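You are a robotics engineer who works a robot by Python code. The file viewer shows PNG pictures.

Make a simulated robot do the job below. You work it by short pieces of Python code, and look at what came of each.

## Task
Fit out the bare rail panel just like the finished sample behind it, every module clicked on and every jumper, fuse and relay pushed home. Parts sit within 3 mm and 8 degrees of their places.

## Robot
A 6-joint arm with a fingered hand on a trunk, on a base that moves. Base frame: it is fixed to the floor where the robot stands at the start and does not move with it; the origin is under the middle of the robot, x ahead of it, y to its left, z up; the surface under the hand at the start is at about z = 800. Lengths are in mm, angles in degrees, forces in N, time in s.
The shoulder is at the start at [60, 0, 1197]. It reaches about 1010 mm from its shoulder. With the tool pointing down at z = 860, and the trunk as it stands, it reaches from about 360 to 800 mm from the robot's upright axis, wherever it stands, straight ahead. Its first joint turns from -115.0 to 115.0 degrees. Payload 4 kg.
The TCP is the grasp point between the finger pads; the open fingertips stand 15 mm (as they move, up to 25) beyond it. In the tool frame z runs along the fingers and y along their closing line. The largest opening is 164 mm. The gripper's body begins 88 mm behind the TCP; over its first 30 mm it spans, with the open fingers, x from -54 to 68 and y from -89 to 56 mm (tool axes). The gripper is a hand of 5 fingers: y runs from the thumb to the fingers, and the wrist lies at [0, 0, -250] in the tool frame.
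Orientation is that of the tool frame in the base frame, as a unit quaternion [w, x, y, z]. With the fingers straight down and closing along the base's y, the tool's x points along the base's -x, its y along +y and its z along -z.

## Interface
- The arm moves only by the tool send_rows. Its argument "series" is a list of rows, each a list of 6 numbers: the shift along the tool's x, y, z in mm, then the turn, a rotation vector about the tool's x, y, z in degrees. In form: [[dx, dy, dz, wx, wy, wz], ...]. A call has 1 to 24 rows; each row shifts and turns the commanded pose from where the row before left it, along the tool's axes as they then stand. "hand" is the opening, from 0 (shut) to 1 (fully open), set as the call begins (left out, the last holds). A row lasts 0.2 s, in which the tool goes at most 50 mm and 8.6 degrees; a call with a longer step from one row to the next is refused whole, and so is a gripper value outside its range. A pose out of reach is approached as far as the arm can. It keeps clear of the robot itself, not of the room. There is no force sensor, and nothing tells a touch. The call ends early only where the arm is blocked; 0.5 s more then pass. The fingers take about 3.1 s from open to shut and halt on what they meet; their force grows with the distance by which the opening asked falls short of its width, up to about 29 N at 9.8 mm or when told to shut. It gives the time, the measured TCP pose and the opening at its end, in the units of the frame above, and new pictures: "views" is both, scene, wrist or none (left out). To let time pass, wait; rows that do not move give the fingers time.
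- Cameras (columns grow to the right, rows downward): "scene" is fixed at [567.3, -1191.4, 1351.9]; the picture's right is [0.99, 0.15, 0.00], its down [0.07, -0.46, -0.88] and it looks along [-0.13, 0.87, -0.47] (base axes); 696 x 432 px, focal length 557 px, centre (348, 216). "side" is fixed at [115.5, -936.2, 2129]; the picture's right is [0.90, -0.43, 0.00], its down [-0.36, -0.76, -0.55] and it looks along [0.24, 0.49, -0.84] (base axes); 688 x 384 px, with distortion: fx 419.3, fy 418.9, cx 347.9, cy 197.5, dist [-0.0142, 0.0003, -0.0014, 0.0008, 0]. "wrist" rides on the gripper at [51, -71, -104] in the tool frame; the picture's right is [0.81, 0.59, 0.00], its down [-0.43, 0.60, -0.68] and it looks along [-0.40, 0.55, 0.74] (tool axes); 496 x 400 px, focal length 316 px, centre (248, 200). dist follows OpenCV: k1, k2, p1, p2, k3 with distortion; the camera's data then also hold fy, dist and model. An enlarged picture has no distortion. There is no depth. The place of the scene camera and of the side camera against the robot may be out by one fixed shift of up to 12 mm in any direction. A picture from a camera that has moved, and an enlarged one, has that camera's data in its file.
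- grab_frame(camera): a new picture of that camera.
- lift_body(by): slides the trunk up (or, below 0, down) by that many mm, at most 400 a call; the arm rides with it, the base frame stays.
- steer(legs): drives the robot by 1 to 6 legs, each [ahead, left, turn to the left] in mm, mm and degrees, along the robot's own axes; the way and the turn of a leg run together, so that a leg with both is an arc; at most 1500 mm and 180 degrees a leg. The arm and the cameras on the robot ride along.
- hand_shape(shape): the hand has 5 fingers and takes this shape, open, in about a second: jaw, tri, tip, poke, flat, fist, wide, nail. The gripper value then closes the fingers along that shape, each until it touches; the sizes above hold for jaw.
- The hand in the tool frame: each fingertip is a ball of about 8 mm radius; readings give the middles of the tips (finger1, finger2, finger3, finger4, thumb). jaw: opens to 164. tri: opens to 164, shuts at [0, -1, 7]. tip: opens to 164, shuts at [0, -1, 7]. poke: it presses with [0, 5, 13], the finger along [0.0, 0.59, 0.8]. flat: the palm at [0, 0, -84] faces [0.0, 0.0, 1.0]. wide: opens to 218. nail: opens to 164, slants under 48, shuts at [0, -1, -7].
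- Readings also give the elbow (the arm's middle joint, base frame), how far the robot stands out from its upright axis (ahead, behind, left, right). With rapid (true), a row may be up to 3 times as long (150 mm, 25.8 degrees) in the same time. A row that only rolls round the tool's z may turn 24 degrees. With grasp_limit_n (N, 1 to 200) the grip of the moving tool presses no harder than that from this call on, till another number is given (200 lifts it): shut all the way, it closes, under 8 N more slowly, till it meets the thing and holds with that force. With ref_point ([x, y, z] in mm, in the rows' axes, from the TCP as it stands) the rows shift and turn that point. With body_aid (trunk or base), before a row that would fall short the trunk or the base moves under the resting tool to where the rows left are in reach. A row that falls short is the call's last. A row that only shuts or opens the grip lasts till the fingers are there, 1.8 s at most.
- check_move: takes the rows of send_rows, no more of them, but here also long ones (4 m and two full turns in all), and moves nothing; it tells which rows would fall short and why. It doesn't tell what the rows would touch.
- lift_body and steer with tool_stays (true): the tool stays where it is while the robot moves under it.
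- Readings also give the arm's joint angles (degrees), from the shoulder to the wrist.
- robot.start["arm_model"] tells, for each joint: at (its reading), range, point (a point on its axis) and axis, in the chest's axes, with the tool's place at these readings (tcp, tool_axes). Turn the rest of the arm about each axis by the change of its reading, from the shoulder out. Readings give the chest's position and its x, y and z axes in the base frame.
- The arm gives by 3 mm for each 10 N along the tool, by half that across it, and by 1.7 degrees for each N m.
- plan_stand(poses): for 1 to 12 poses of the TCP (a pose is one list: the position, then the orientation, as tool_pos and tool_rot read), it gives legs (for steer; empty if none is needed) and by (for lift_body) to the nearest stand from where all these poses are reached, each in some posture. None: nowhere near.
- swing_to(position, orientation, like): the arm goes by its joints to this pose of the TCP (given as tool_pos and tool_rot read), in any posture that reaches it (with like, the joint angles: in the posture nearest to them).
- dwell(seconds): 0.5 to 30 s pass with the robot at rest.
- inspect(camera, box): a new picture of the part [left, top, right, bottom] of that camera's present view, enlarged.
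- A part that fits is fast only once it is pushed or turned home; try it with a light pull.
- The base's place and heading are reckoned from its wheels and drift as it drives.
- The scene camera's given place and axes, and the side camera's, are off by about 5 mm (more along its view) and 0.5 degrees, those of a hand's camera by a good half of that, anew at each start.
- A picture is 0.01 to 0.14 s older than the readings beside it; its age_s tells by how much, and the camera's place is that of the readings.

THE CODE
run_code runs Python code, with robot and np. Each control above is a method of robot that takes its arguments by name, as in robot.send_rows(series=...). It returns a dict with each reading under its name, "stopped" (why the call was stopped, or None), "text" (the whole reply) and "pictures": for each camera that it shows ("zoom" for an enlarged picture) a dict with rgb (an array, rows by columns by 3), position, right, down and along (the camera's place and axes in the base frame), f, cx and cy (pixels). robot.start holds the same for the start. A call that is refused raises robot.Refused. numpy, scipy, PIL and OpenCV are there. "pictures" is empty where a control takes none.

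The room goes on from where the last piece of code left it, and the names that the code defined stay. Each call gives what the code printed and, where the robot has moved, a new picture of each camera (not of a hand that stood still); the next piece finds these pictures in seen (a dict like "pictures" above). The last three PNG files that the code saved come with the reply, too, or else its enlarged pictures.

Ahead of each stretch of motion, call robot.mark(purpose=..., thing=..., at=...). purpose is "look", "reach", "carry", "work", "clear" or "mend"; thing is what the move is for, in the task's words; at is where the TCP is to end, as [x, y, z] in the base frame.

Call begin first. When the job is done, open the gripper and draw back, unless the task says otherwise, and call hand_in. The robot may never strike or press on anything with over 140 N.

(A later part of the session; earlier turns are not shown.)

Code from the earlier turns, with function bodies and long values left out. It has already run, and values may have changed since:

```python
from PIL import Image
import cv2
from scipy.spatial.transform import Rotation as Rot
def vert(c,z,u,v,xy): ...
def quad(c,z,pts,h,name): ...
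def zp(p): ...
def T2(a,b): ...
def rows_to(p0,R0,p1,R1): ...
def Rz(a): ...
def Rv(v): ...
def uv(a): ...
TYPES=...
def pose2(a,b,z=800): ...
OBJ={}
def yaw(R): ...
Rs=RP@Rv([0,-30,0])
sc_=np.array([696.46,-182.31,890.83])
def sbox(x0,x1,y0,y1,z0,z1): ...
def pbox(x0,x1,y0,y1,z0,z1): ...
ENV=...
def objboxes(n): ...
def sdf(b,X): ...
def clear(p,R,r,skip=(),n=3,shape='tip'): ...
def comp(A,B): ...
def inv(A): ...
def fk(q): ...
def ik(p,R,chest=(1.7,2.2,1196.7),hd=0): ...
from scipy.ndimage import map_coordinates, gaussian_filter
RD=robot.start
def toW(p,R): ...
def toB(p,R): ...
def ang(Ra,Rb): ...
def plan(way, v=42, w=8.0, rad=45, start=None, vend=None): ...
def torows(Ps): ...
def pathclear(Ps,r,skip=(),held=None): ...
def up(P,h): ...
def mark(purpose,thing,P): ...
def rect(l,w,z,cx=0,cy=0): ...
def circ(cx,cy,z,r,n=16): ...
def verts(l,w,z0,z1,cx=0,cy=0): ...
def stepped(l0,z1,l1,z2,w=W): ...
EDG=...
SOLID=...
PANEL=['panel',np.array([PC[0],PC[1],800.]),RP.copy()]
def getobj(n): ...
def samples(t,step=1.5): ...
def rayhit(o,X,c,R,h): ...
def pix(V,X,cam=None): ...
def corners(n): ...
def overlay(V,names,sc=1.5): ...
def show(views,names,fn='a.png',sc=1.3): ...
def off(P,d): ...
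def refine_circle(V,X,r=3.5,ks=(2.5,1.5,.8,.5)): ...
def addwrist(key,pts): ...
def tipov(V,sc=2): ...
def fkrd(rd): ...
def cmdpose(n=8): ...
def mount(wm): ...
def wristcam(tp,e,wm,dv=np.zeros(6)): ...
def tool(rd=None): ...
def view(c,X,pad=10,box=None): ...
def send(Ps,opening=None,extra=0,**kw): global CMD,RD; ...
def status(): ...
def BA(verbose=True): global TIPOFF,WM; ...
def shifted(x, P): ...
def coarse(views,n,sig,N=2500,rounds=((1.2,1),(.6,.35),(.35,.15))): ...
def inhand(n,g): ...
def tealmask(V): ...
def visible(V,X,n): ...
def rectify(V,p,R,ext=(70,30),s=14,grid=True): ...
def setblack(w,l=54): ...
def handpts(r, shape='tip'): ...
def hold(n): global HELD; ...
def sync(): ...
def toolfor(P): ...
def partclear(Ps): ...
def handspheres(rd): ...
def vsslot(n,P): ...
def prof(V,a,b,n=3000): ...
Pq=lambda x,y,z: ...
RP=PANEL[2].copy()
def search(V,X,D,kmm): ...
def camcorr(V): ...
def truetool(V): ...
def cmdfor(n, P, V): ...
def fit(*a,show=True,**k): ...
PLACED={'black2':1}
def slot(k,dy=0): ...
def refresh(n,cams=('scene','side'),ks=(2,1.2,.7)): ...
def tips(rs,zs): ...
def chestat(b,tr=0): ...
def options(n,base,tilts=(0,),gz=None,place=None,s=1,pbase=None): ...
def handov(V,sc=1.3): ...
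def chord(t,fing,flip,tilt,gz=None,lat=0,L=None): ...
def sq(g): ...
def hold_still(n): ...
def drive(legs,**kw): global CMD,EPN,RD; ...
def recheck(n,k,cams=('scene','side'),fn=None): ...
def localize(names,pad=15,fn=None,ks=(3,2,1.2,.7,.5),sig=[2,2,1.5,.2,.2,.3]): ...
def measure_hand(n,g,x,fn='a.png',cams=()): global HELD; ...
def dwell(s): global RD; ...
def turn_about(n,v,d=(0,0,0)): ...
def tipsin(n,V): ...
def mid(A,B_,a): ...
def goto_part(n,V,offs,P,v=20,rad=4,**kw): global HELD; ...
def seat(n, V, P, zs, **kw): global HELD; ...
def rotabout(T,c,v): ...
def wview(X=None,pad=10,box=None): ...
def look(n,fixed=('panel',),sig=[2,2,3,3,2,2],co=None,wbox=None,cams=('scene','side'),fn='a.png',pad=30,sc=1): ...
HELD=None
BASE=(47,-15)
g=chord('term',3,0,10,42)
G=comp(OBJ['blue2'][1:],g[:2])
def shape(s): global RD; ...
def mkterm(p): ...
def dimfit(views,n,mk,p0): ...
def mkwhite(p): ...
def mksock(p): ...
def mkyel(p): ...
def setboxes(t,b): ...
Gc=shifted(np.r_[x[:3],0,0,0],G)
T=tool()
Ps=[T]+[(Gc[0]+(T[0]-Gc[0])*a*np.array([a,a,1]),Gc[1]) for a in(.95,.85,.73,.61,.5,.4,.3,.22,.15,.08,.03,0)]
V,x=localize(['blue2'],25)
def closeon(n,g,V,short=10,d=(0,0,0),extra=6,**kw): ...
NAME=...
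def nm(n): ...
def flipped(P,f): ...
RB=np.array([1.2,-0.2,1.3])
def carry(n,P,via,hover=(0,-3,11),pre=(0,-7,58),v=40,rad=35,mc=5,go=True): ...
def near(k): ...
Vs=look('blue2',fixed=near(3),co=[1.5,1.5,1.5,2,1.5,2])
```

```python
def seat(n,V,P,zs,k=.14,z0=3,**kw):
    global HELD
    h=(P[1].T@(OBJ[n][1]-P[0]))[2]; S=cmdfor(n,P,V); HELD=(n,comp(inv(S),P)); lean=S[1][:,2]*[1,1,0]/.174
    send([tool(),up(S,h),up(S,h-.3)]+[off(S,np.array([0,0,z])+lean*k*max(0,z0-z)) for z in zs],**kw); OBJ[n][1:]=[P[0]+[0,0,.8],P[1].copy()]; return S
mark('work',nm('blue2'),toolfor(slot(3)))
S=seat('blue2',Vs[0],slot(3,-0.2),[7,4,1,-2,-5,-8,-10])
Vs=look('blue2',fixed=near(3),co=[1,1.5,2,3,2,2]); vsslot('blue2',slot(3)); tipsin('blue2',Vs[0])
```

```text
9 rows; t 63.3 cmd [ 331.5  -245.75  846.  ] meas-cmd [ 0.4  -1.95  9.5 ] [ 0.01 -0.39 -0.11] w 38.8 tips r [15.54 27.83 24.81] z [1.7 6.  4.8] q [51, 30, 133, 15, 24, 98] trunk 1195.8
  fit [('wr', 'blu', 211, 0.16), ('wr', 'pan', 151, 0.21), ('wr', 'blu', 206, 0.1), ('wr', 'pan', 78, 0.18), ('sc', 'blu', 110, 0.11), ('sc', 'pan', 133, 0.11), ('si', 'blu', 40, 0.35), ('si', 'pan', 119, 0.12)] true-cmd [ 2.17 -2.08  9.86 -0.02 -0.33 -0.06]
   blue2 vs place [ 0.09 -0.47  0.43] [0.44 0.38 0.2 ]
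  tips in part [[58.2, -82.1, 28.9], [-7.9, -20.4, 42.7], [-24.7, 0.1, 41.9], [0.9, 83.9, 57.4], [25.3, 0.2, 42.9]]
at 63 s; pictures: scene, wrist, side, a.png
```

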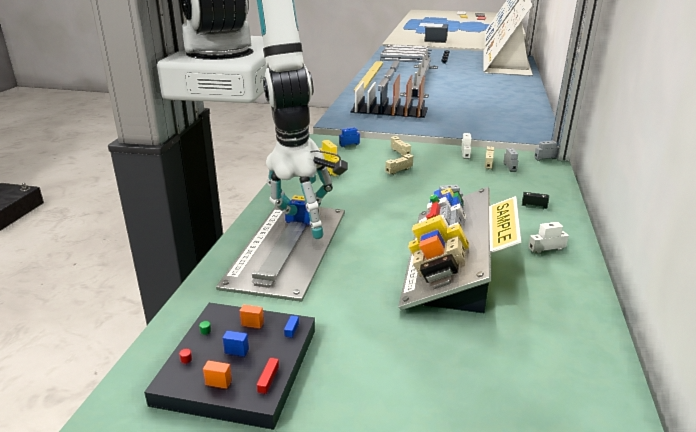

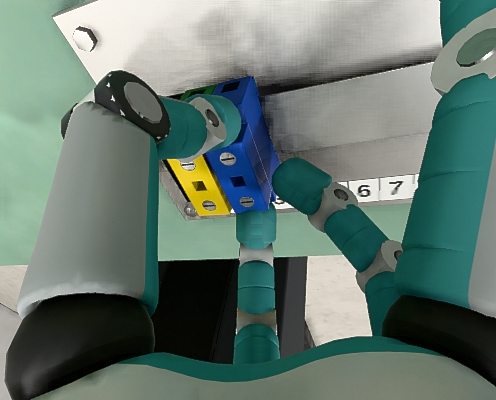

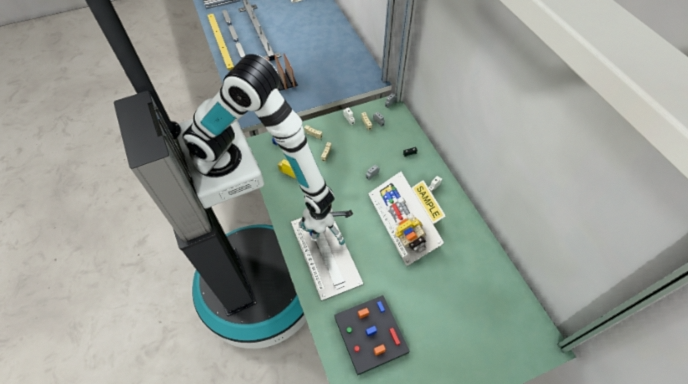

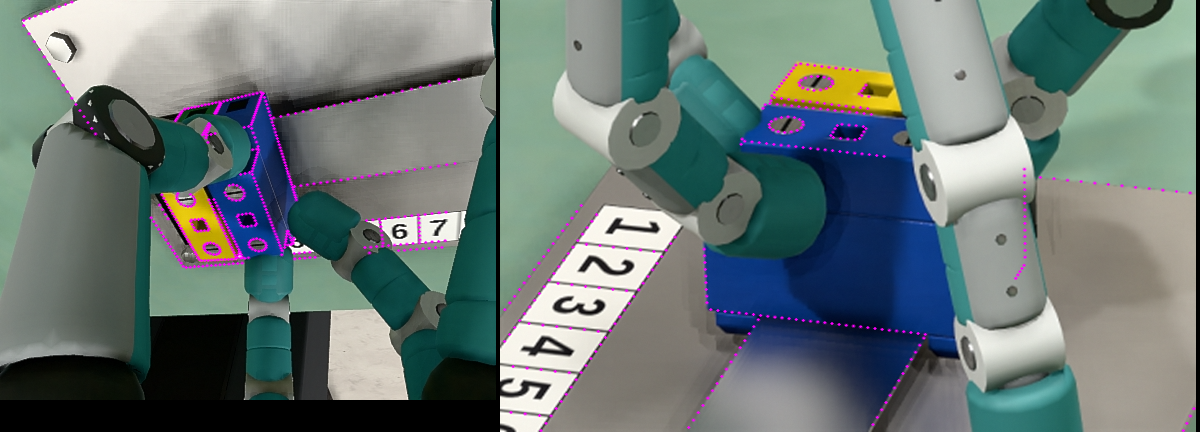

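```python
def pull(S,h=3.5):
    T=tool(); z=(T[0]-S[0])[2]; send([T,((T[0]+S[0])/2,S[1]),S,up(S,h)])
pull(S)
Vs=look('blue2',fixed=near(3),co=[1,1,1.5,2,2,1],fn=None); vsslot('blue2',slot(3)); tipsin('blue2',Vs[0])
options('blue1',BASE,(10,),gz=42.5)
Image.fromarray(cv2.resize((255*(Vs[2]['rgb']/255.)**.6).astype(np.uint8),None,fx=1.3,fy=1.3,interpolation=cv2.INTER_CUBIC)).save('b.png')
```

```text
3 rows; t 64.3 cmd [ 331.58 -247.62  859.5 ] meas-cmd [ 0.22 -0.68 -1.1 ] [-0.14  0.16 -0.06] w 35.6 tips r [15.54 29.6  24.1 ] z [1.7 7.6 6.3] q [51, 30, 134, 14, 24, 100] trunk 1196.9
  fit [('wr', 'blu', 194, 0.13), ('wr', 'pan', 157, 0.21), ('wr', 'blu', 192, 0.11), ('wr', 'pan', 69, 0.12), ('sc', 'blu', 107, 0.07), ('sc', 'pan', 156, 0.12), ('si', 'blu', 55, 0.27), ('si', 'pan', 120, 0.11)] true-cmd [ 2.68  0.68 -0.74 -0.07  0.12 -0.15]
   blue2 vs place [ 0.06 -0.31  0.35] [ 0.21 -0.04  0.22]
  tips in part [[58.8, -81.5, 30.7], [-7.1, -19.7, 45.7], [-26.1, -0.6, 43.5], [2.2, 84.5, 60.6], [25.8, 0.1, 43.8]]
blue1 fing 2 flip 0 tilt 10 open (26.9, 'table', 'f3t') squeezed (20.7, 'table', 'f4') (array([-36.,  31., 136.,  39.,  16., -16.]), 0.0) 0.0
blue1 fing 2 flip 1 tilt 10 open (26.9, 'table', 'f3t') squeezed (20.7, 'table', 'f4') (array([ -53.,   33.,  132.,  -27.,   21., -116.]), 0.0) 0.0
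blue1 fing 3 flip 0 tilt 10 open (15.7, 'beige1', 'f1') squeezed (20.7, 'table', 'f1') (array([-36.,  31., 136.,  39.,  16., 128.]), 0.0) 0.0
blue1 fing 3 flip 1 tilt 10 open (26.9, 'table', 'f2t') squeezed (20.7, 'table', 'f1') (array([-53.,  33., 132., -27.,  21.,  28.]), 0.0) 0.0
at 64 s; pictures: scene, wrist, side, b.png
```

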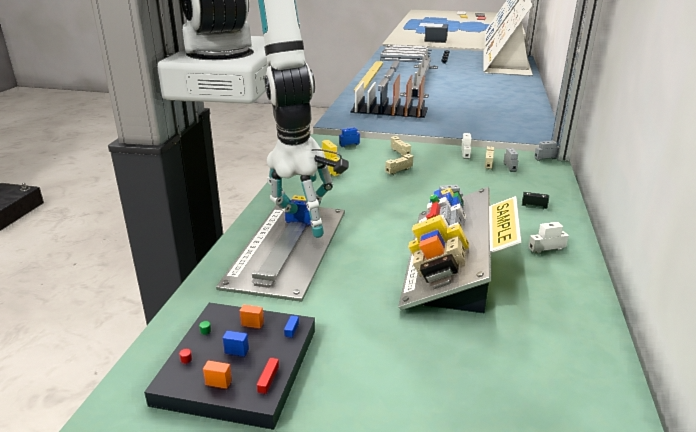

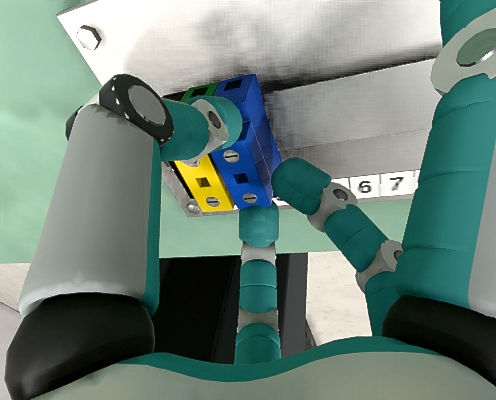

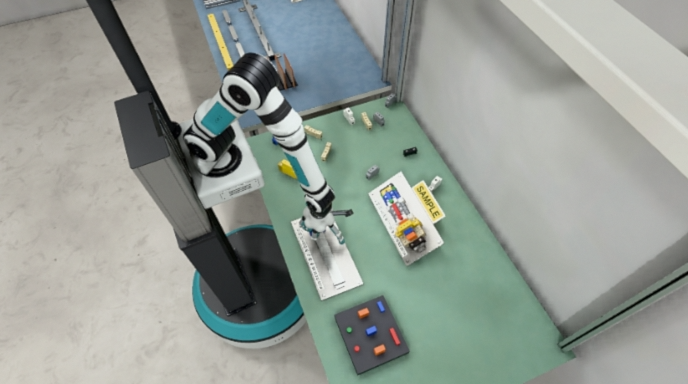

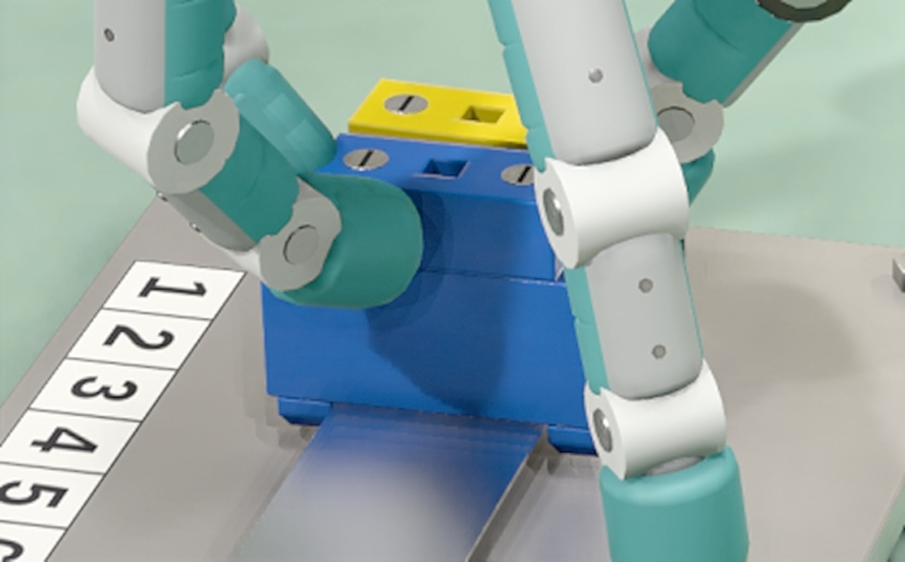

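```python
import copy
bak=(copy.deepcopy(OBJ),copy.deepcopy(PANEL),dict(ENV))
OBJ.clear()
for k in ['spanel','smods','sign','sstand']: ENV[k]=(np.array([0,0,-500.]),np.eye(3),np.ones(3))
PANEL[1]=sc_+Rs@np.array([-74.5,-159.5,-8]); PANEL[2]=Rs.copy()
order=['black','term','term','term','white','term','term','term','white','sock','yel','sock','sock','black']
def setsample():
    for i,t in enumerate(order): OBJ['s%d'%(i+1)]=[t,*slot(i+1)]
    for n,t,k,z,a in[('sjb','jb',3.5,46,90),('sjr','jr',7,46,90),('sfg','fuse',5,54,0),('sfr','fuse',9,54,0),('sr10','relay',10,30,0),('sr12','relay',12,30,0),('sr13','relay',13,30,0)]:
        p,R=slot(k); OBJ[n]=[t,p+R@[0,0,z],R@Rz(a)]
setsample()
_search=search
def search(V,X,D,kmm):
    u=pix(V,X); t=pix(V,X+D*.5)-u; tl=np.linalg.norm(t,axis=1); t/=tl[:,None]; nn=np.c_[-t[:,1],t[:,0]]
    sc=V['f']/((X-V['cam'][0])@V['cam'][1][2]); k=max(2.5,kmm*np.median(sc)); s=np.arange(-k-3,k+3.01,.5)
    H,Wd=V['rgb'].shape[:2]; ok=(u[:,0]>4)&(u[:,0]<Wd-5)&(u[:,1]>4)&(u[:,1]<H-5)&(tl>.12*sc)
    I=0
    for a in(-1.5,0,1.5):
        q=u[:,None]+nn[:,None]*s[None,:,None]+a*t[:,None]
        I=I+np.stack([map_coordinates(V['img'][c],[q[...,1],q[...,0]],order=1,mode='nearest') for c in range(3)],-1)/3
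    G=np.linalg.norm(I[:,6:-4]-I[:,4:-6],axis=-1); m=I.mean(-1); Ln=np.maximum(0,(m[:,10:]+m[:,:-10])/2-m[:,5:-5])
    Xl=(X-PANEL[1])@PANEL[2]; isl=(np.abs(Xl[:,2]-8.1)<.03)&(np.abs(Xl[:,0]+60)<11); G=np.where(isl[:,None],Ln,G)
    s=s[5:-5]; Gw=G*np.exp(-.5*(s/k)**2)[None]
    i=Gw.argmax(1); j=np.clip(i,1,len(s)-2); a=np.arange(len(u)); g0,g1,g2=G[a,j-1],G[a,j],G[a,j+1]
    off=s[j]+.5*np.clip(.5*(g0-g2)/np.minimum(g0-2*g1+g2,-1e-9),-1,1); ok&=(i==j)&(g1>.012)
    return u+nn*off[:,None],nn,sc,ok,np.clip(g1/.05,0,1)**.5
Vp=[view(c,corners('panel'),25) for c in('scene','side')]
fit(Vp,{'panel':[2,2,2,1,1,1]},ks=(2.5,2,1.2,.7)); setsample()
for n in['s14','s13','s12','s11','s7','s5','s3','s2','sjb','sjr','sfg','sfr','sr13','sr12']:
    Vq=[view(c,corners(n),12) for c in('scene','side')]; x=fit(Vq,{n:[.5,.5,2,0,0,0]},ks=(1.5,1,.6),show=False); print(n,x[:3])
show(Vp,list(OBJ)+['panel'],'a.png',1.4)
OBJ.clear(); OBJ.update(bak[0]); PANEL[:]=bak[1]; ENV.update(bak[2])
```

```text
resid [('scene', 'panel', 312, 0.31), ('side', 'panel', 551, 0.21)]
  panel moved [ 0.14  0.32  0.65  0.17 -0.22  0.01] -> [ 626.03 -337.41  847.3 ] [  0.17 -30.22  -3.54]
s14 [0.05 0.55 0.4 ]
s13 [0.06 0.23 0.54]
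s12 [0.01 0.34 0.5 ]
s11 [-0.25  0.4   0.23]
s7 [0.01 0.38 0.13]
s5 [0.06 0.36 0.03]
s3 [ 0.02  0.45 -0.03]
s2 [0.08 0.33 0.03]
sjb [ 0.13 -0.08 -0.08]
sjr [ 0.15 -0.27  0.2 ]
sfg [ 0.11  0.17 -0.15]
sfr [0.23 0.13 0.15]
sr13 [0.12 0.36 0.31]
sr12 [0.08 0.31 0.33]
at 64 s; pictures: a.png
```

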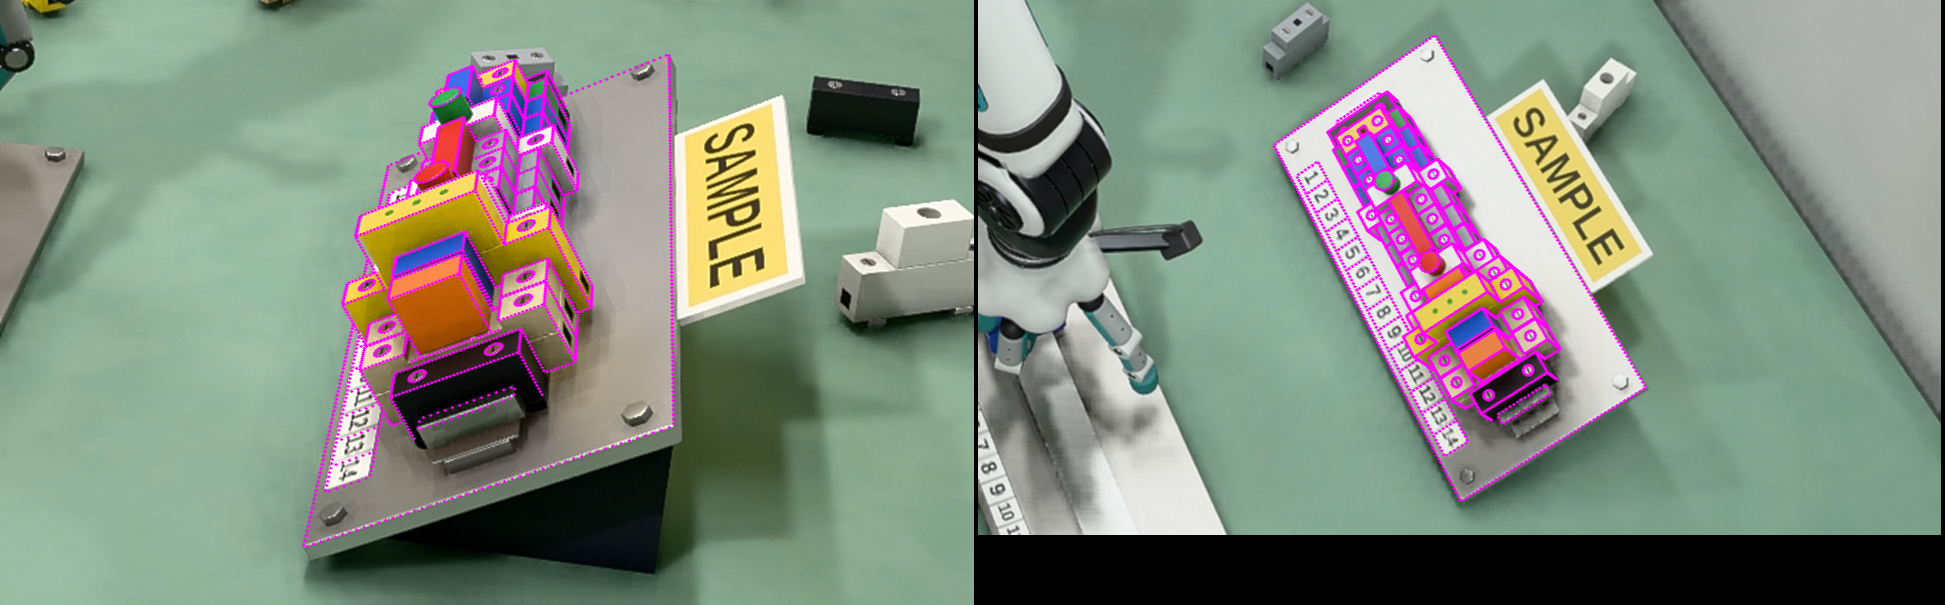

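```python
SEAT=9.6
T=tool(); send([T,off(T,RP@[0,-3,1])])
Vs=look('blue2',fixed=near(3),co=[1,1,1.5,2,2,1],fn=None); vsslot('blue2',slot(3)); tipsin('blue2',Vs[0])
x_=fit(Vs,{'earth':[1,1,1,2,2,1]},['panel','blue2'],ks=(1,.6),show=False); vsslot('earth',slot(2))
```

```text
1 rows; t 65.0 cmd [ 331.4  -250.61  860.5 ] meas-cmd [ 1.    1.51 -1.9 ] [-0.05  0.09 -0.07] w 36.9 tips r [15.54 28.99 25.3 ] z [1.7 6.5 5.9] q [51, 30, 133, 14, 25, 100] trunk 1197.0
  fit [('wr', 'blu', 203, 0.12), ('wr', 'pan', 167, 0.2), ('wr', 'blu', 202, 0.09), ('wr', 'pan', 65, 0.16), ('sc', 'blu', 104, 0.09), ('sc', 'pan', 157, 0.12), ('si', 'blu', 56, 0.35), ('si', 'pan', 119, 0.11)] true-cmd [ 2.23  1.33 -0.77 -0.1  -0.   -0.11]
   blue2 vs place [ 0.12 -0.43  0.54] [ 2.6  -0.08  0.3 ]
  tips in part [[58.2, -82.4, 34.9], [-7.6, -20.0, 47.1], [-25.8, -0.6, 45.2], [1.7, 84.7, 57.6], [26.5, -0.2, 44.9]]
   earth vs place [ 0.06 -0.26  0.12] [-1.    0.55 -1.03]
at 65 s; pictures: scene, wrist, side, 396_zoom.png, 397_zoom.png, 398_zoom.png
```

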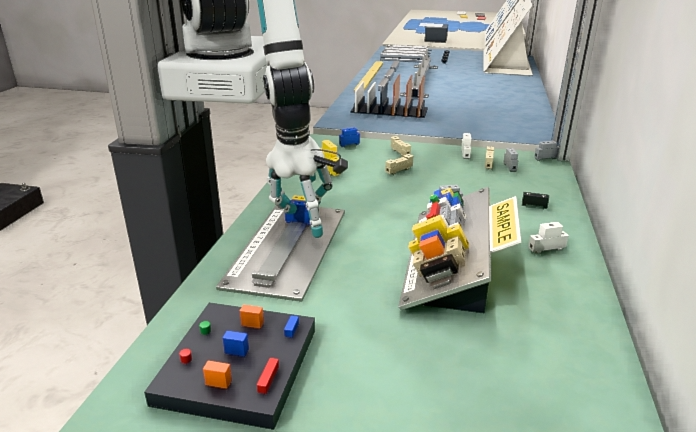

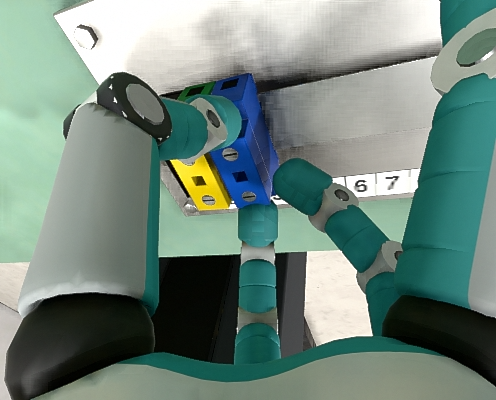

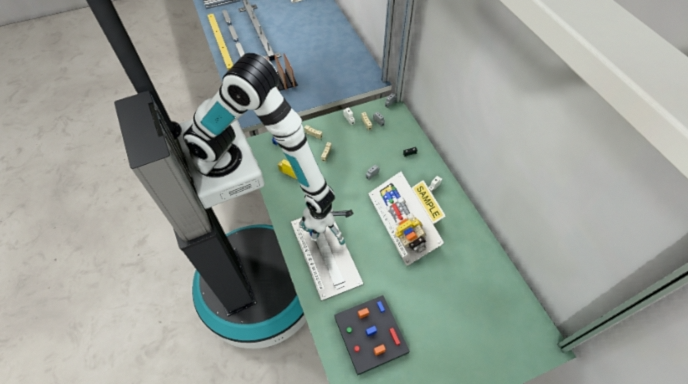

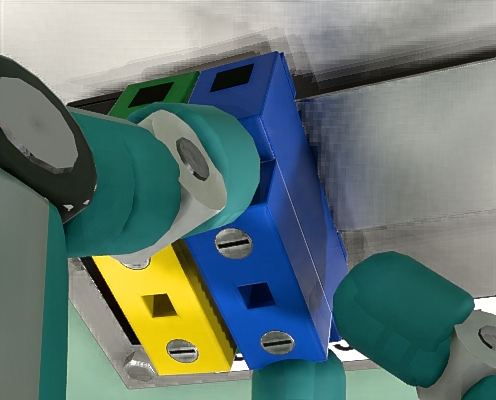

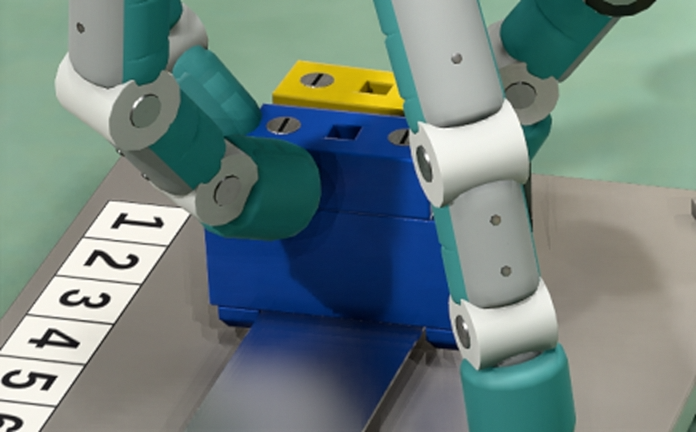

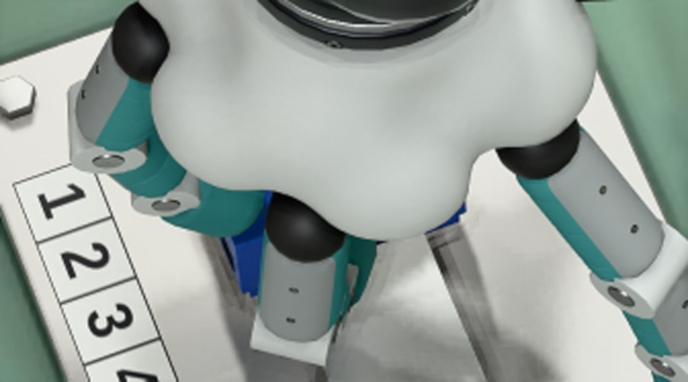

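```python
def release(n,k,opening,d=(0,0,0),h=55):
    global HELD
    T=tool(); T1=off(T,d); mark('clear',nm(n),up(T1,h)); HELD=None
    if k is not None: PLACED[n]=k
    send([T,T1,T1],opening=opening)
def reach(n,g,via,opening,dz=2.5,pre=(0,0,45),v=42,rad=35,mc=4,skip=(),bias=(0,0,.8),go=True,**kw):
    T=tool(); G=comp(OBJ[n][1:],g[:2]); Gc=off(G,-np.array(bias)+[0,0,dz]); Hp=off(Gc,pre)
    pts=[T[0]+np.array(a,float) if len(a)==3 else np.array(a[:3],float) for a in via]+[Hp[0]]; d=np.cumsum(np.linalg.norm(np.diff([pts[0]]+pts,axis=0),axis=1)); d=d/max(d[-1],1e-6)
    Ps=plan([(p,mid(T,G,a)) for p,a in zip(pts,d)]+[Gc],v=v,rad=rad)
    c1=pathclear(Ps[1:],(opening+16)/2,[n]+list(skip)); qs=[ik(*Q,chestat(BASE,RD['chest position'][2]-1196.7)) for Q in Ps[::3]+Ps[-1:]]
    print(len(Ps),'hand',c1[:3],'q4',[int(q[0][3]) for q in qs],'q5',[int(q[0][4]) for q in qs],'q6',[int(q[0][5]) for q in qs],'ikerr',max(q[1] for q in qs))
    assert c1[0][0]>mc and max(q[1] for q in qs)<1
    if go: mark('reach',nm(n),G); send(Ps,opening=opening,**kw)
    return G
release('blue2',3,54,RP@[0,2.6,-3])
recheck('blue2',3)
g=chord('term',3,0,10,42.3)
G=reach('blue1',g,[(0,0,70),(400,-60,945,0),(400,130,945,0)],54,go=False)
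```

```text
2 rows; t 65.9 cmd [ 331.56 -248.02  857.5 ] meas-cmd [-0.96  0.52  0.9 ] [-0.05  0.09 -0.07] w 43.6 tips r [19.44 31.48 28.3 ] z [3.2 6.5 6. ] q [51, 30, 134, 14, 24, 99] trunk 1197.1
 resid [(scene, blue2, 121, 0.11), (side, blue2, 61, 0.09)]
   blue2 vs place [-0.04  0.39  0.4 ] [ 1.17 -0.14  0.11]
18 hand [(16.2, 'beige1', 'f1', 16), (22.8, 'blue2', 'tht', 1), (23.5, 'earth', 'tht', 1)] q4 [14, 11, 15, 18, 21, 30, 39] q5 [25, 34, 32, 31, 29, 20, 16] q6 [100, 106, 115, 126, 137, 137, 128] ikerr 0.0
at 66 s; pictures: scene, wrist, side, 401_zoom.png, 402_zoom.png
```

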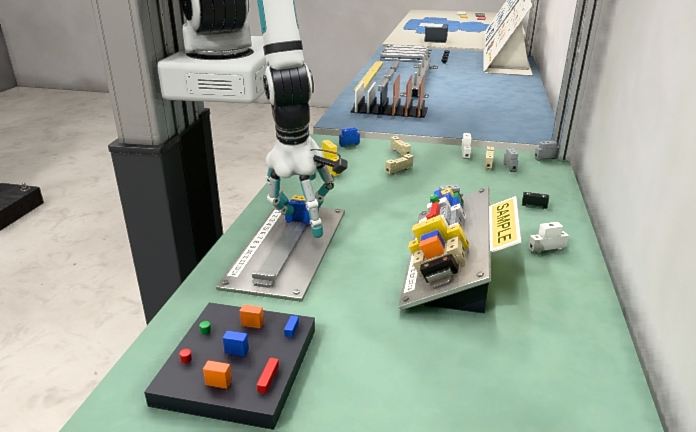

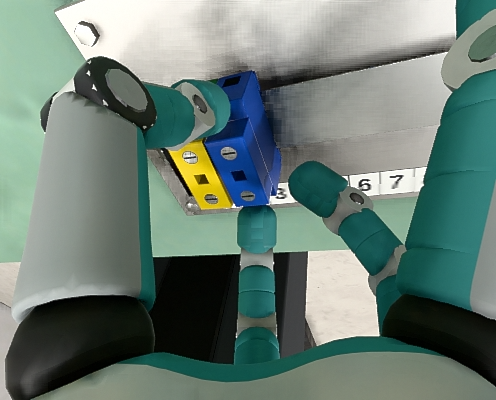

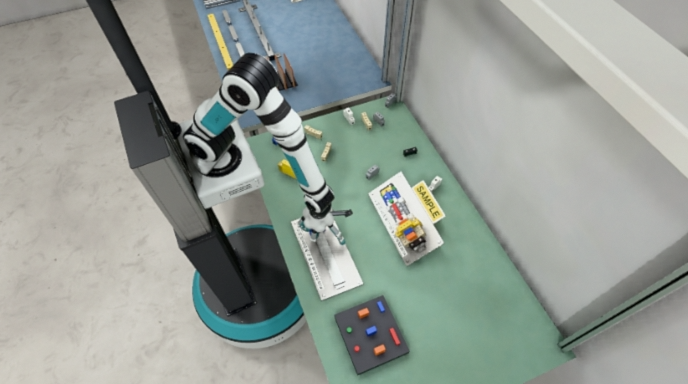

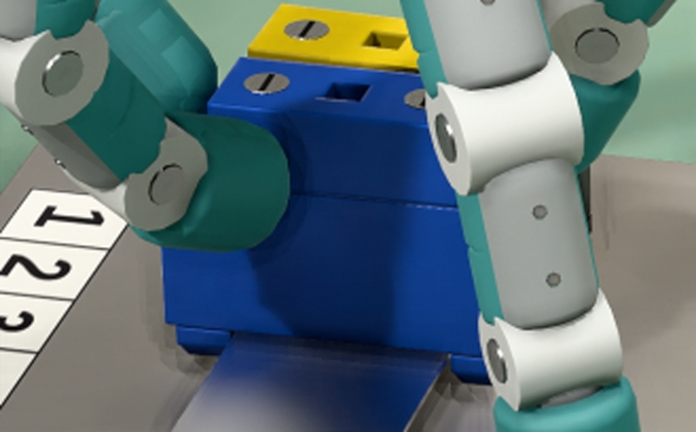

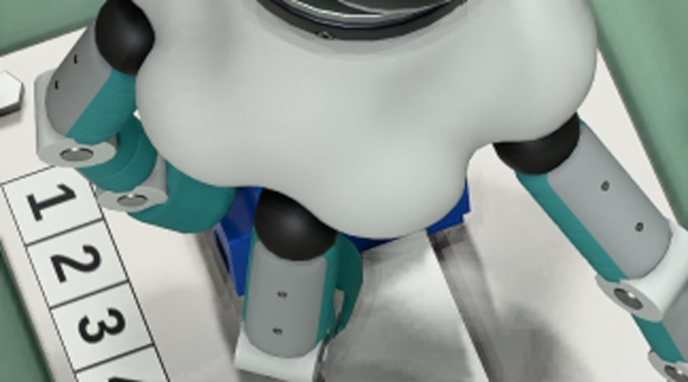

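```python
G=reach('blue1',g,[(0,0,70),(400,-60,945,0),(400,130,945,0)],54)
V,x=localize(['blue1'],25,'a.png'); print('needed',OBJ['blue1'][2].T@(G[0]-truetool(V)[0]), np.degrees(Rot.from_matrix(G[1]@truetool(V)[1].T).as_rotvec()))
recheck('blue2',3); recheck('earth',2)
```

```text
18 hand [(16.2, 'beige1', 'f1', 16), (22.8, 'blue2', 'tht', 1), (23.5, 'earth', 'tht', 1)] q4 [14, 11, 15, 18, 21, 30, 39] q5 [25, 34, 32, 31, 29, 20, 16] q6 [100, 106, 115, 126, 137, 137, 128] ikerr 0.0
17 rows; t 70.5 cmd [365.5  225.36 849.31] meas-cmd [-1.2  -2.16 -3.21] [-0.17  0.11 -0.07] w 52.5 tips r [34.12 34.84 34.61] z [6.6 7.1 6.7] q [-35, 30, 136, 40, 15, 125] trunk 1197.2
 resid [(wrist, blue1, 240, 0.23)]
  tool true-cmd [-0.77 -2.51 -2.72 -0.02  0.07 -0.5 ]
needed [1.98 1.72 1.02] [ 0.02 -0.07  0.5 ]
 resid [(scene, blue2, 291, 0.15), (side, blue2, 297, 0.13)]
   blue2 vs place [-0.03  0.01  0.01] [-0.42 -0.14  0.5 ]
 resid [(scene, earth, 206, 0.1), (side, earth, 215, 0.13)]
   earth vs place [-0.16 -0.08  0.3 ] [-0.75  0.96 -0.69]
at 70 s; pictures: scene, wrist, side, a.png
```

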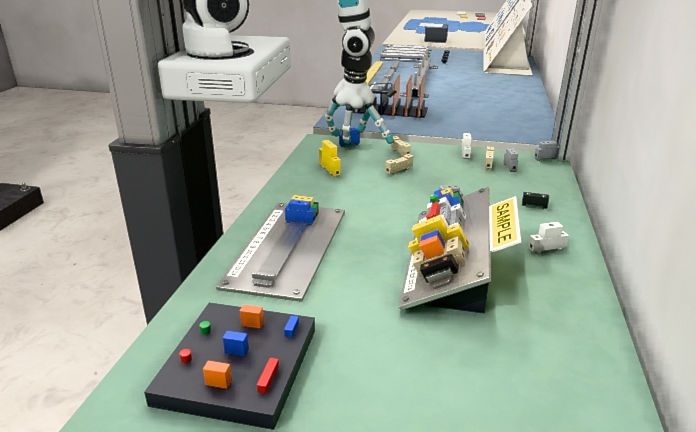

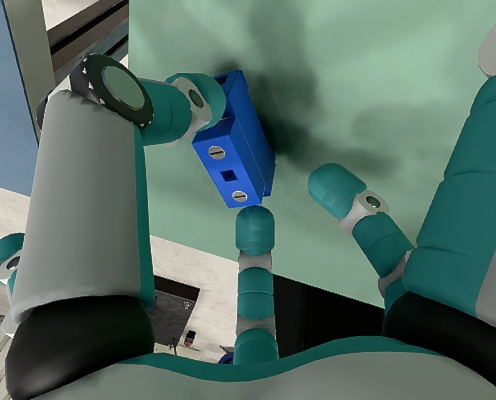

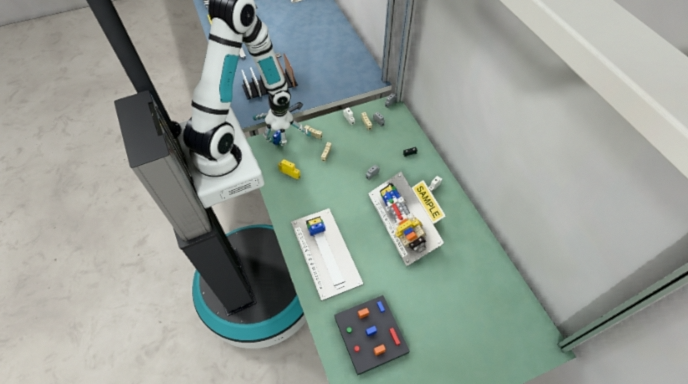

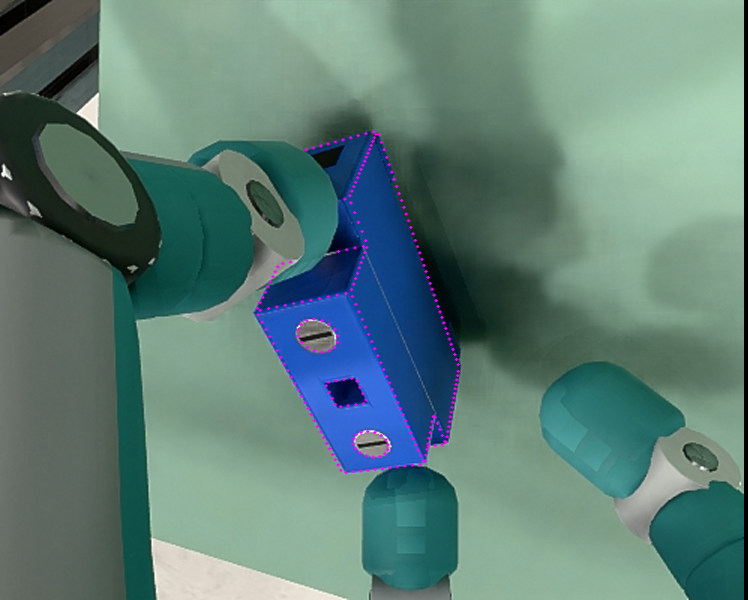

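```python
def localize(names,pad=15,fn=None,ks=(3.5,2.5,1.5,.8,.5),sig=[2,2,1.5,.2,.2,.3]):
    X=np.vstack([corners(n) for n in names]); V=wview(X,pad); fit([V],{names[0]:[0,0,0,0,0,0 if OBJ[names[0]][0]=='fuse' else 2]},names[1:],camsig=sig,ks=ks,show='r'); x=camcorr(V); print('  true-cmd',x,'yaw',round(yaw(OBJ[names[0]][2]),1))
    if fn: show([V],names,fn,1.2)
    return V,x
def closeon(n,g,V,short=10,d=(0,0,0),extra=6,**kw):
    G=comp(OBJ[n][1:],g[:2]); Tt=truetool(V); T=tool(); T1=(T[0]+G[0]-Tt[0]+OBJ[n][2]@np.array(d,float),G[1]@Tt[1].T@T[1]); print('  corr',OBJ[n][2].T@(T1[0]-T[0]))
    if np.linalg.norm(T1[0]-T[0])>1.5: send([T,T1])
    send([tool(),T1],opening=2*g[2]-16-short,extra=extra,**kw)
V,x=localize(['blue1'],25)
closeon('blue1',g,V,d=(0,0,.2))
Vs=measure_hand('blue1',g,x); tipsin('blue1',Vs[0])
```

```text
resid [(wrist, blue1, 238, 0.08)]
  true-cmd [-0.6  -2.53 -2.66 -0.19  0.12 -0.11] yaw 33.8
  corr [2.23 1.77 1.16]
1 rows; t 70.9 cmd [366.37 228.07 850.48] meas-cmd [-1.37 -2.67 -1.98] [-0.49  0.15 -0.06] w 52.5 tips r [34.12 34.84 34.61] z [6.6 7.1 6.7] q [-35, 30, 136, 38, 16, 126] trunk 1197.2
7 rows; t 73.4 cmd [366.37 228.07 850.48] meas-cmd [-1.17 -2.77 -2.08] [-0.49  0.15 -0.06] w 36.1 tips r [17.03 27.29 24.91] z [3.9 6.4 6. ] q [-35, 30, 136, 38, 16, 126] trunk 1197.2
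 resid [(wrist, blue1, 205, 0.09)]
  in hand vs plan: shift [-2.5  -1.76 -1.1 ] turn [-0.35 -1.46  0.44]
  tips in part [[56.7, -83.0, 29.2], [-7.9, -21.0, 42.6], [-23.7, 0.3, 44.3], [3.2, 84.7, 60.7], [26.0, 0.7, 43.6]]
at 73 s; pictures: scene, wrist, side, a.png
```

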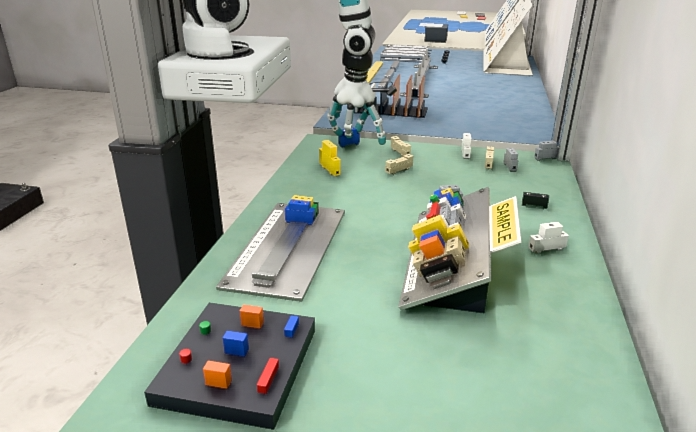

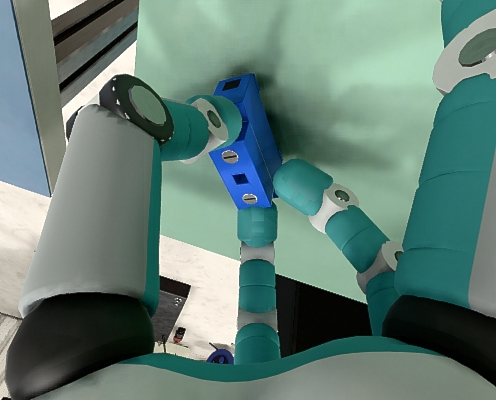

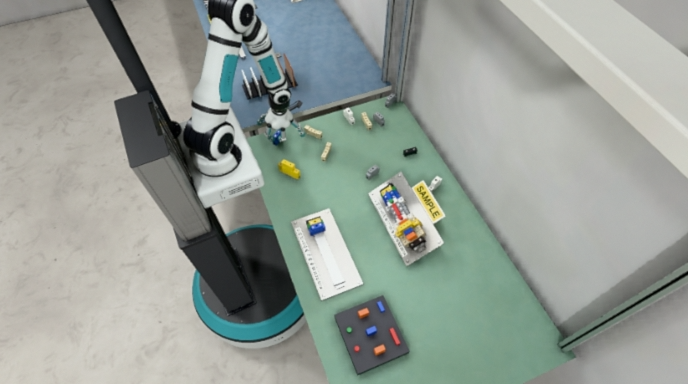

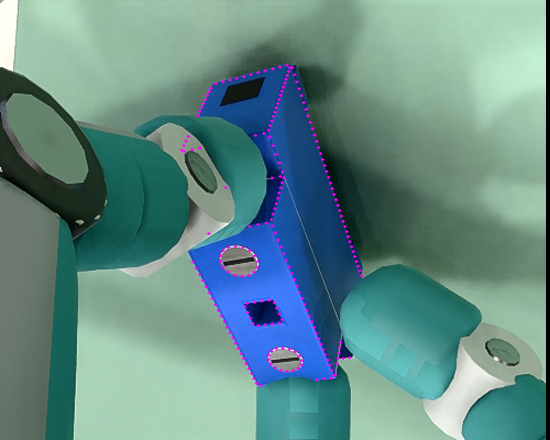

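```python
carry('blue1',slot(4),[(0,0,60),(415,110,940,0),(410,-100,935,0)],hover=(0,-3.5,11))
Vs=look('blue1',fixed=near(4),co=[1.5,1.5,1.5,2,1.5,2]); vsslot('blue1',slot(4)); tipsin('blue1',Vs[0])
```

```text
19 hand [(6.3, 'blue2', 'f3t', 17), (22.2, 'earth', 'f3t', 17), (34.5, 'beige1', 'f1', 1)] part [(3.2, 'blue2', 16), (3.7, 'rail', 18), (11.1, 'panel', 18)] q5 [17, 27, 30, 33, 33, 28] q6 [127, 137, 125, 114, 104, 102] ikerr 0.0
18 rows; t 78.3 cmd [ 331.4  -267.93  867.7 ] meas-cmd [ 1.4  -0.57 -0.7 ] [-0.16  0.29 -0.15] w 35.8 tips r [18.87 27.6  24.81] z [4.7 6.8 6.8] q [53, 29, 131, 11, 28, 102] trunk 1196.4
  fit [('wr', 'blu', 212, 0.11), ('wr', 'pan', 162, 0.19), ('wr', 'blu', 212, 0.1), ('wr', 'pan', 73, 0.19), ('sc', 'blu', 109, 0.1), ('sc', 'pan', 152, 0.12), ('si', 'blu', 50, 0.23), ('si', 'pan', 116, 0.11)] true-cmd [ 3.69 -0.2   1.38 -0.12  0.18 -0.22]
   blue1 vs place [ 2.7  -2.43 11.1 ] [ 0.94  1.24 -0.6 ]
  tips in part [[56.4, -83.0, 31.8], [-9.9, -22.7, 41.8], [-25.0, 0.4, 43.5], [1.2, 84.8, 59.2], [25.2, -0.4, 43.1]]
at 78 s; pictures: scene, wrist, side, a.png
```

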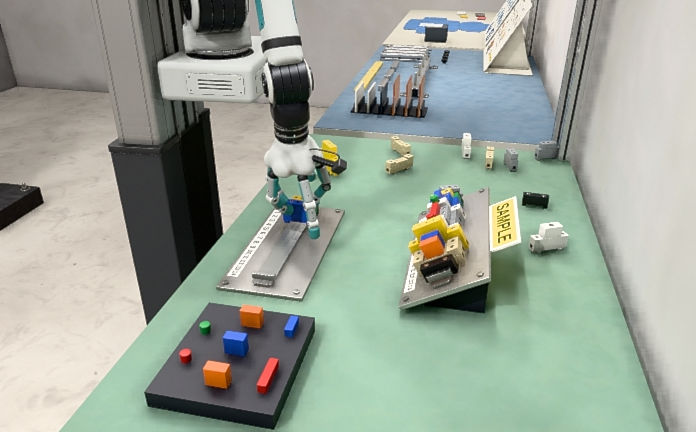

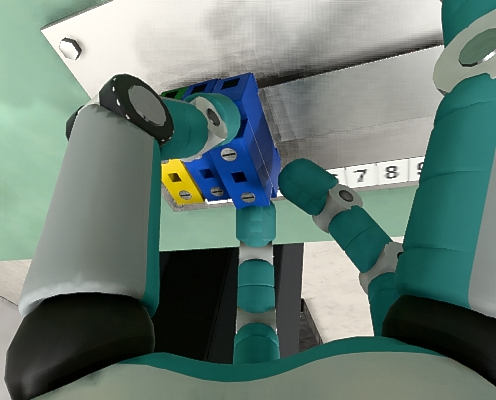

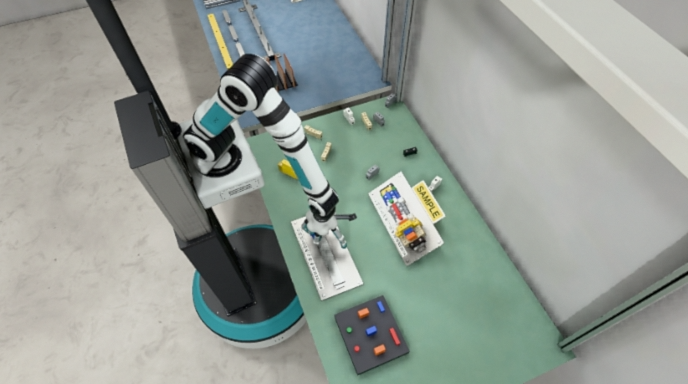

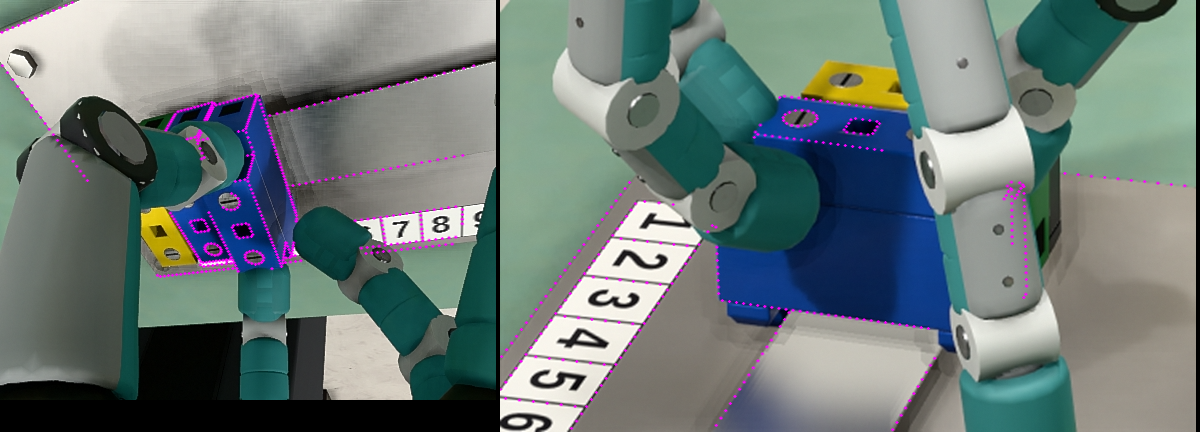

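```python
def align(n,Vs,P,fixed,h=9,tol=.55,tries=2,cams=('scene','side')):
    global HELD
    for i in range(tries):
        S=cmdfor(n,P,Vs[0]); HELD=(n,comp(inv(S),P)); T=tool(); send([T,((T[0]+S[0]+[0,0,h])/2,S[1]),up(S,h)]); OBJ[n][1:]=up(P,h)
        Vs=look(n,fixed=fixed,co=[1,1,1,1.5,1,1],fn=None,cams=cams); p,e=vsslot(n,P)
        if max(abs(p[0]),abs(p[1]))<tol: break
    return Vs,p,e
def savewrist(Vs,fn='a.png',names=()):
    show([Vs[0],Vs[2]],names,fn,1)
mark('work',nm('blue1'),toolfor(slot(4)))
Vs,p,e=align('blue1',Vs,slot(4,-.1),near(4),tries=1)
assert max(abs(p[:2]))<1.2
S=seat('blue1',Vs[0],slot(4,-0.1),[6,3,0,-3,-6,-9])
Vs=look('blue1',fixed=near(4),co=[1,1.5,2,3,2,2]); p,e=vsslot('blue1',slot(4)); tipsin('blue1',Vs[0])
```

```text
2 rows; t 79.0 cmd [ 327.97 -264.55  865.79] meas-cmd [2.13 0.95 1.61] [-0.11 -0.03  0.01] w 35.8 tips r [18.87 27.6  24.81] z [4.7 6.8 6.8] q [53, 28, 133, 13, 25, 99] trunk 1196.4
  fit [('wr', 'blu', 211, 0.11), ('wr', 'pan', 163, 0.22), ('wr', 'blu', 213, 0.1), ('wr', 'pan', 71, 0.19), ('sc', 'blu', 107, 0.14), ('sc', 'pan', 146, 0.12), ('si', 'blu', 38, 0.17), ('si', 'pan', 129, 0.12)] true-cmd [ 2.83  0.35  1.86 -0.12 -0.06  0.09]
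   blue1 vs place [-0.7   0.58  9.49] [ 0.16 -0.21  0.36]
8 rows; t 80.8 cmd [ 328.78 -263.48  847.32] meas-cmd [ 1.72 -0.72  7.48] [-0.04 -0.31 -0.04] w 37.8 tips r [16.04 26.41 25.3 ] z [1.6 5.8 5.8] q [53, 31, 132, 14, 24, 98] trunk 1197.8
  fit [('wr', 'blu', 214, 0.12), ('wr', 'pan', 148, 0.24), ('wr', 'blu', 207, 0.1), ('wr', 'pan', 77, 0.2), ('sc', 'blu', 107, 0.09), ('sc', 'pan', 131, 0.13), ('si', 'blu', 31, 0.19), ('si', 'pan', 124, 0.14)] true-cmd [ 2.48 -1.62  9.02 -0.09 -0.41 -0.06]
   blue1 vs place [ 0.03 -0.57  0.01] [ 0.32 -0.07  0.35]
  tips in part [[55.4, -83.3, 30.8], [-8.5, -20.7, 43.4], [-24.4, -0.4, 42.3], [1.7, 85.3, 56.7], [25.3, 0.0, 42.4]]
at 81 s; pictures: scene, wrist, side, a.png
```

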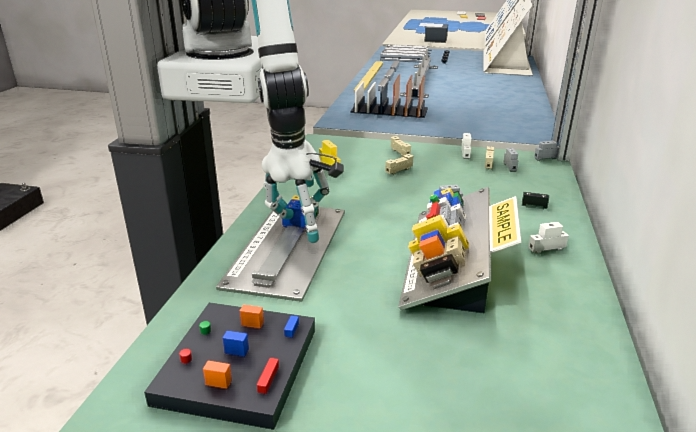

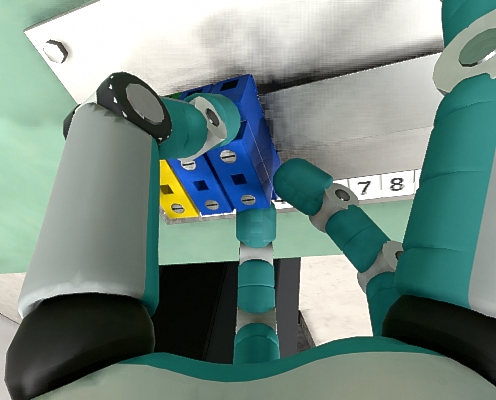

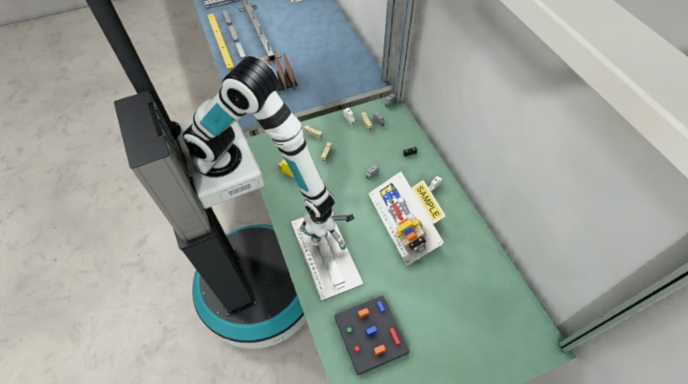

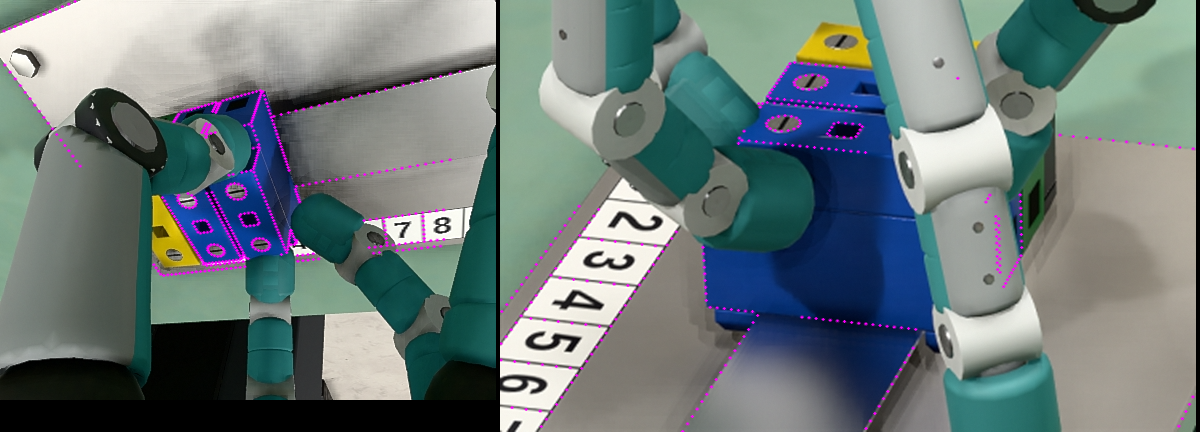

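```python
def pulltest(n,S,P,k,h=3.5,fixed=None,cams=('scene','side')):
    pull(S,h); Vs=look(n,fixed=fixed or near(k),co=[1,1,2,2,2,1],fn=None,cams=cams); p,e=vsslot(n,P); return Vs,p,e
Vs,p,e=pulltest('blue1',S,slot(4),4)
for n in('white1','white2'): options(n,BASE,(10,),gz=47)
def tiny(): Image.new('RGB',(8,8)).save('z.png')
tiny()
```

```text
3 rows; t 81.9 cmd [ 328.75 -265.04  859.82] meas-cmd [ 0.15 -0.76 -2.02] [-0.18  0.25 -0.16] w 36.3 tips r [16.04 27.93 24.6 ] z [1.6 6.9 6.8] q [53, 30, 133, 13, 24, 100] trunk 1196.0
  fit [('wr', 'blu', 200, 0.12), ('wr', 'pan', 151, 0.24), ('wr', 'blu', 199, 0.1), ('wr', 'pan', 62, 0.16), ('sc', 'blu', 99, 0.1), ('sc', 'pan', 153, 0.13), ('si', 'blu', 38, 0.13), ('si', 'pan', 128, 0.12)] true-cmd [ 1.86  0.39 -0.23 -0.22  0.05 -0.13]
   blue1 vs place [ 0.01 -0.43  0.98] [ 0.68 -2.3   0.53]
white1 fing 2 flip 0 tilt 10 open (-9.2, 'grey2', 'f4') squeezed (-0.9, 'grey2', 'f4') (array([-20.,  61.,  70.,   3.,  59., -56.]), 0.0) 0.0
white1 fing 2 flip 1 tilt 10 open (31.8, 'table', 'f3t') squeezed (25.3, 'table', 'f4') (array([-24.,  48.,  95.,  -8.,  27., 136.]), 0.0) 0.0
white1 fing 3 flip 0 tilt 10 open (4.0, 'beige3', 'f2t') squeezed (19.9, 'beige3', 'f2t') (array([-20.,  61.,  70.,   3.,  59.,  88.]), 0.0) 0.0
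white1 fing 3 flip 1 tilt 10 open (31.8, 'table', 'f2t') squeezed (25.3, 'table', 'f1') (array([-24.,  48.,  95.,  -8.,  27., -80.]), 0.0) 0.0
white2 fing 2 flip 0 tilt 10 open (9.1, 'sign', 'thp') squeezed (19.9, 'wall', 'wrist') (array([ 22.,  90.,  14.,   7.,  81., -28.]), 18.7) 21.4
white2 fing 2 flip 1 tilt 10 open (8.7, 'wall', 'cam') squeezed (8.7, 'wall', 'cam') (array([ 16.,  70.,  52., -10.,  52., 165.]), 0.0) 0.0
white2 fing 3 flip 0 tilt 10 open (-26.6, 'wall', 'cam') squeezed (-26.6, 'wall', 'cam') (array([ 22.,  90.,  14.,   7.,  81., 116.]), 18.6) 21.4
white2 fing 3 flip 1 tilt 10 open (-3.7, 'spanel', 'f1') squeezed (17.8, 'sstand', 'f1') (array([ 16.,  70.,  52., -10.,  52., -51.]), 0.0) 0.0
at 82 s; pictures: scene, wrist, side, z.png
```

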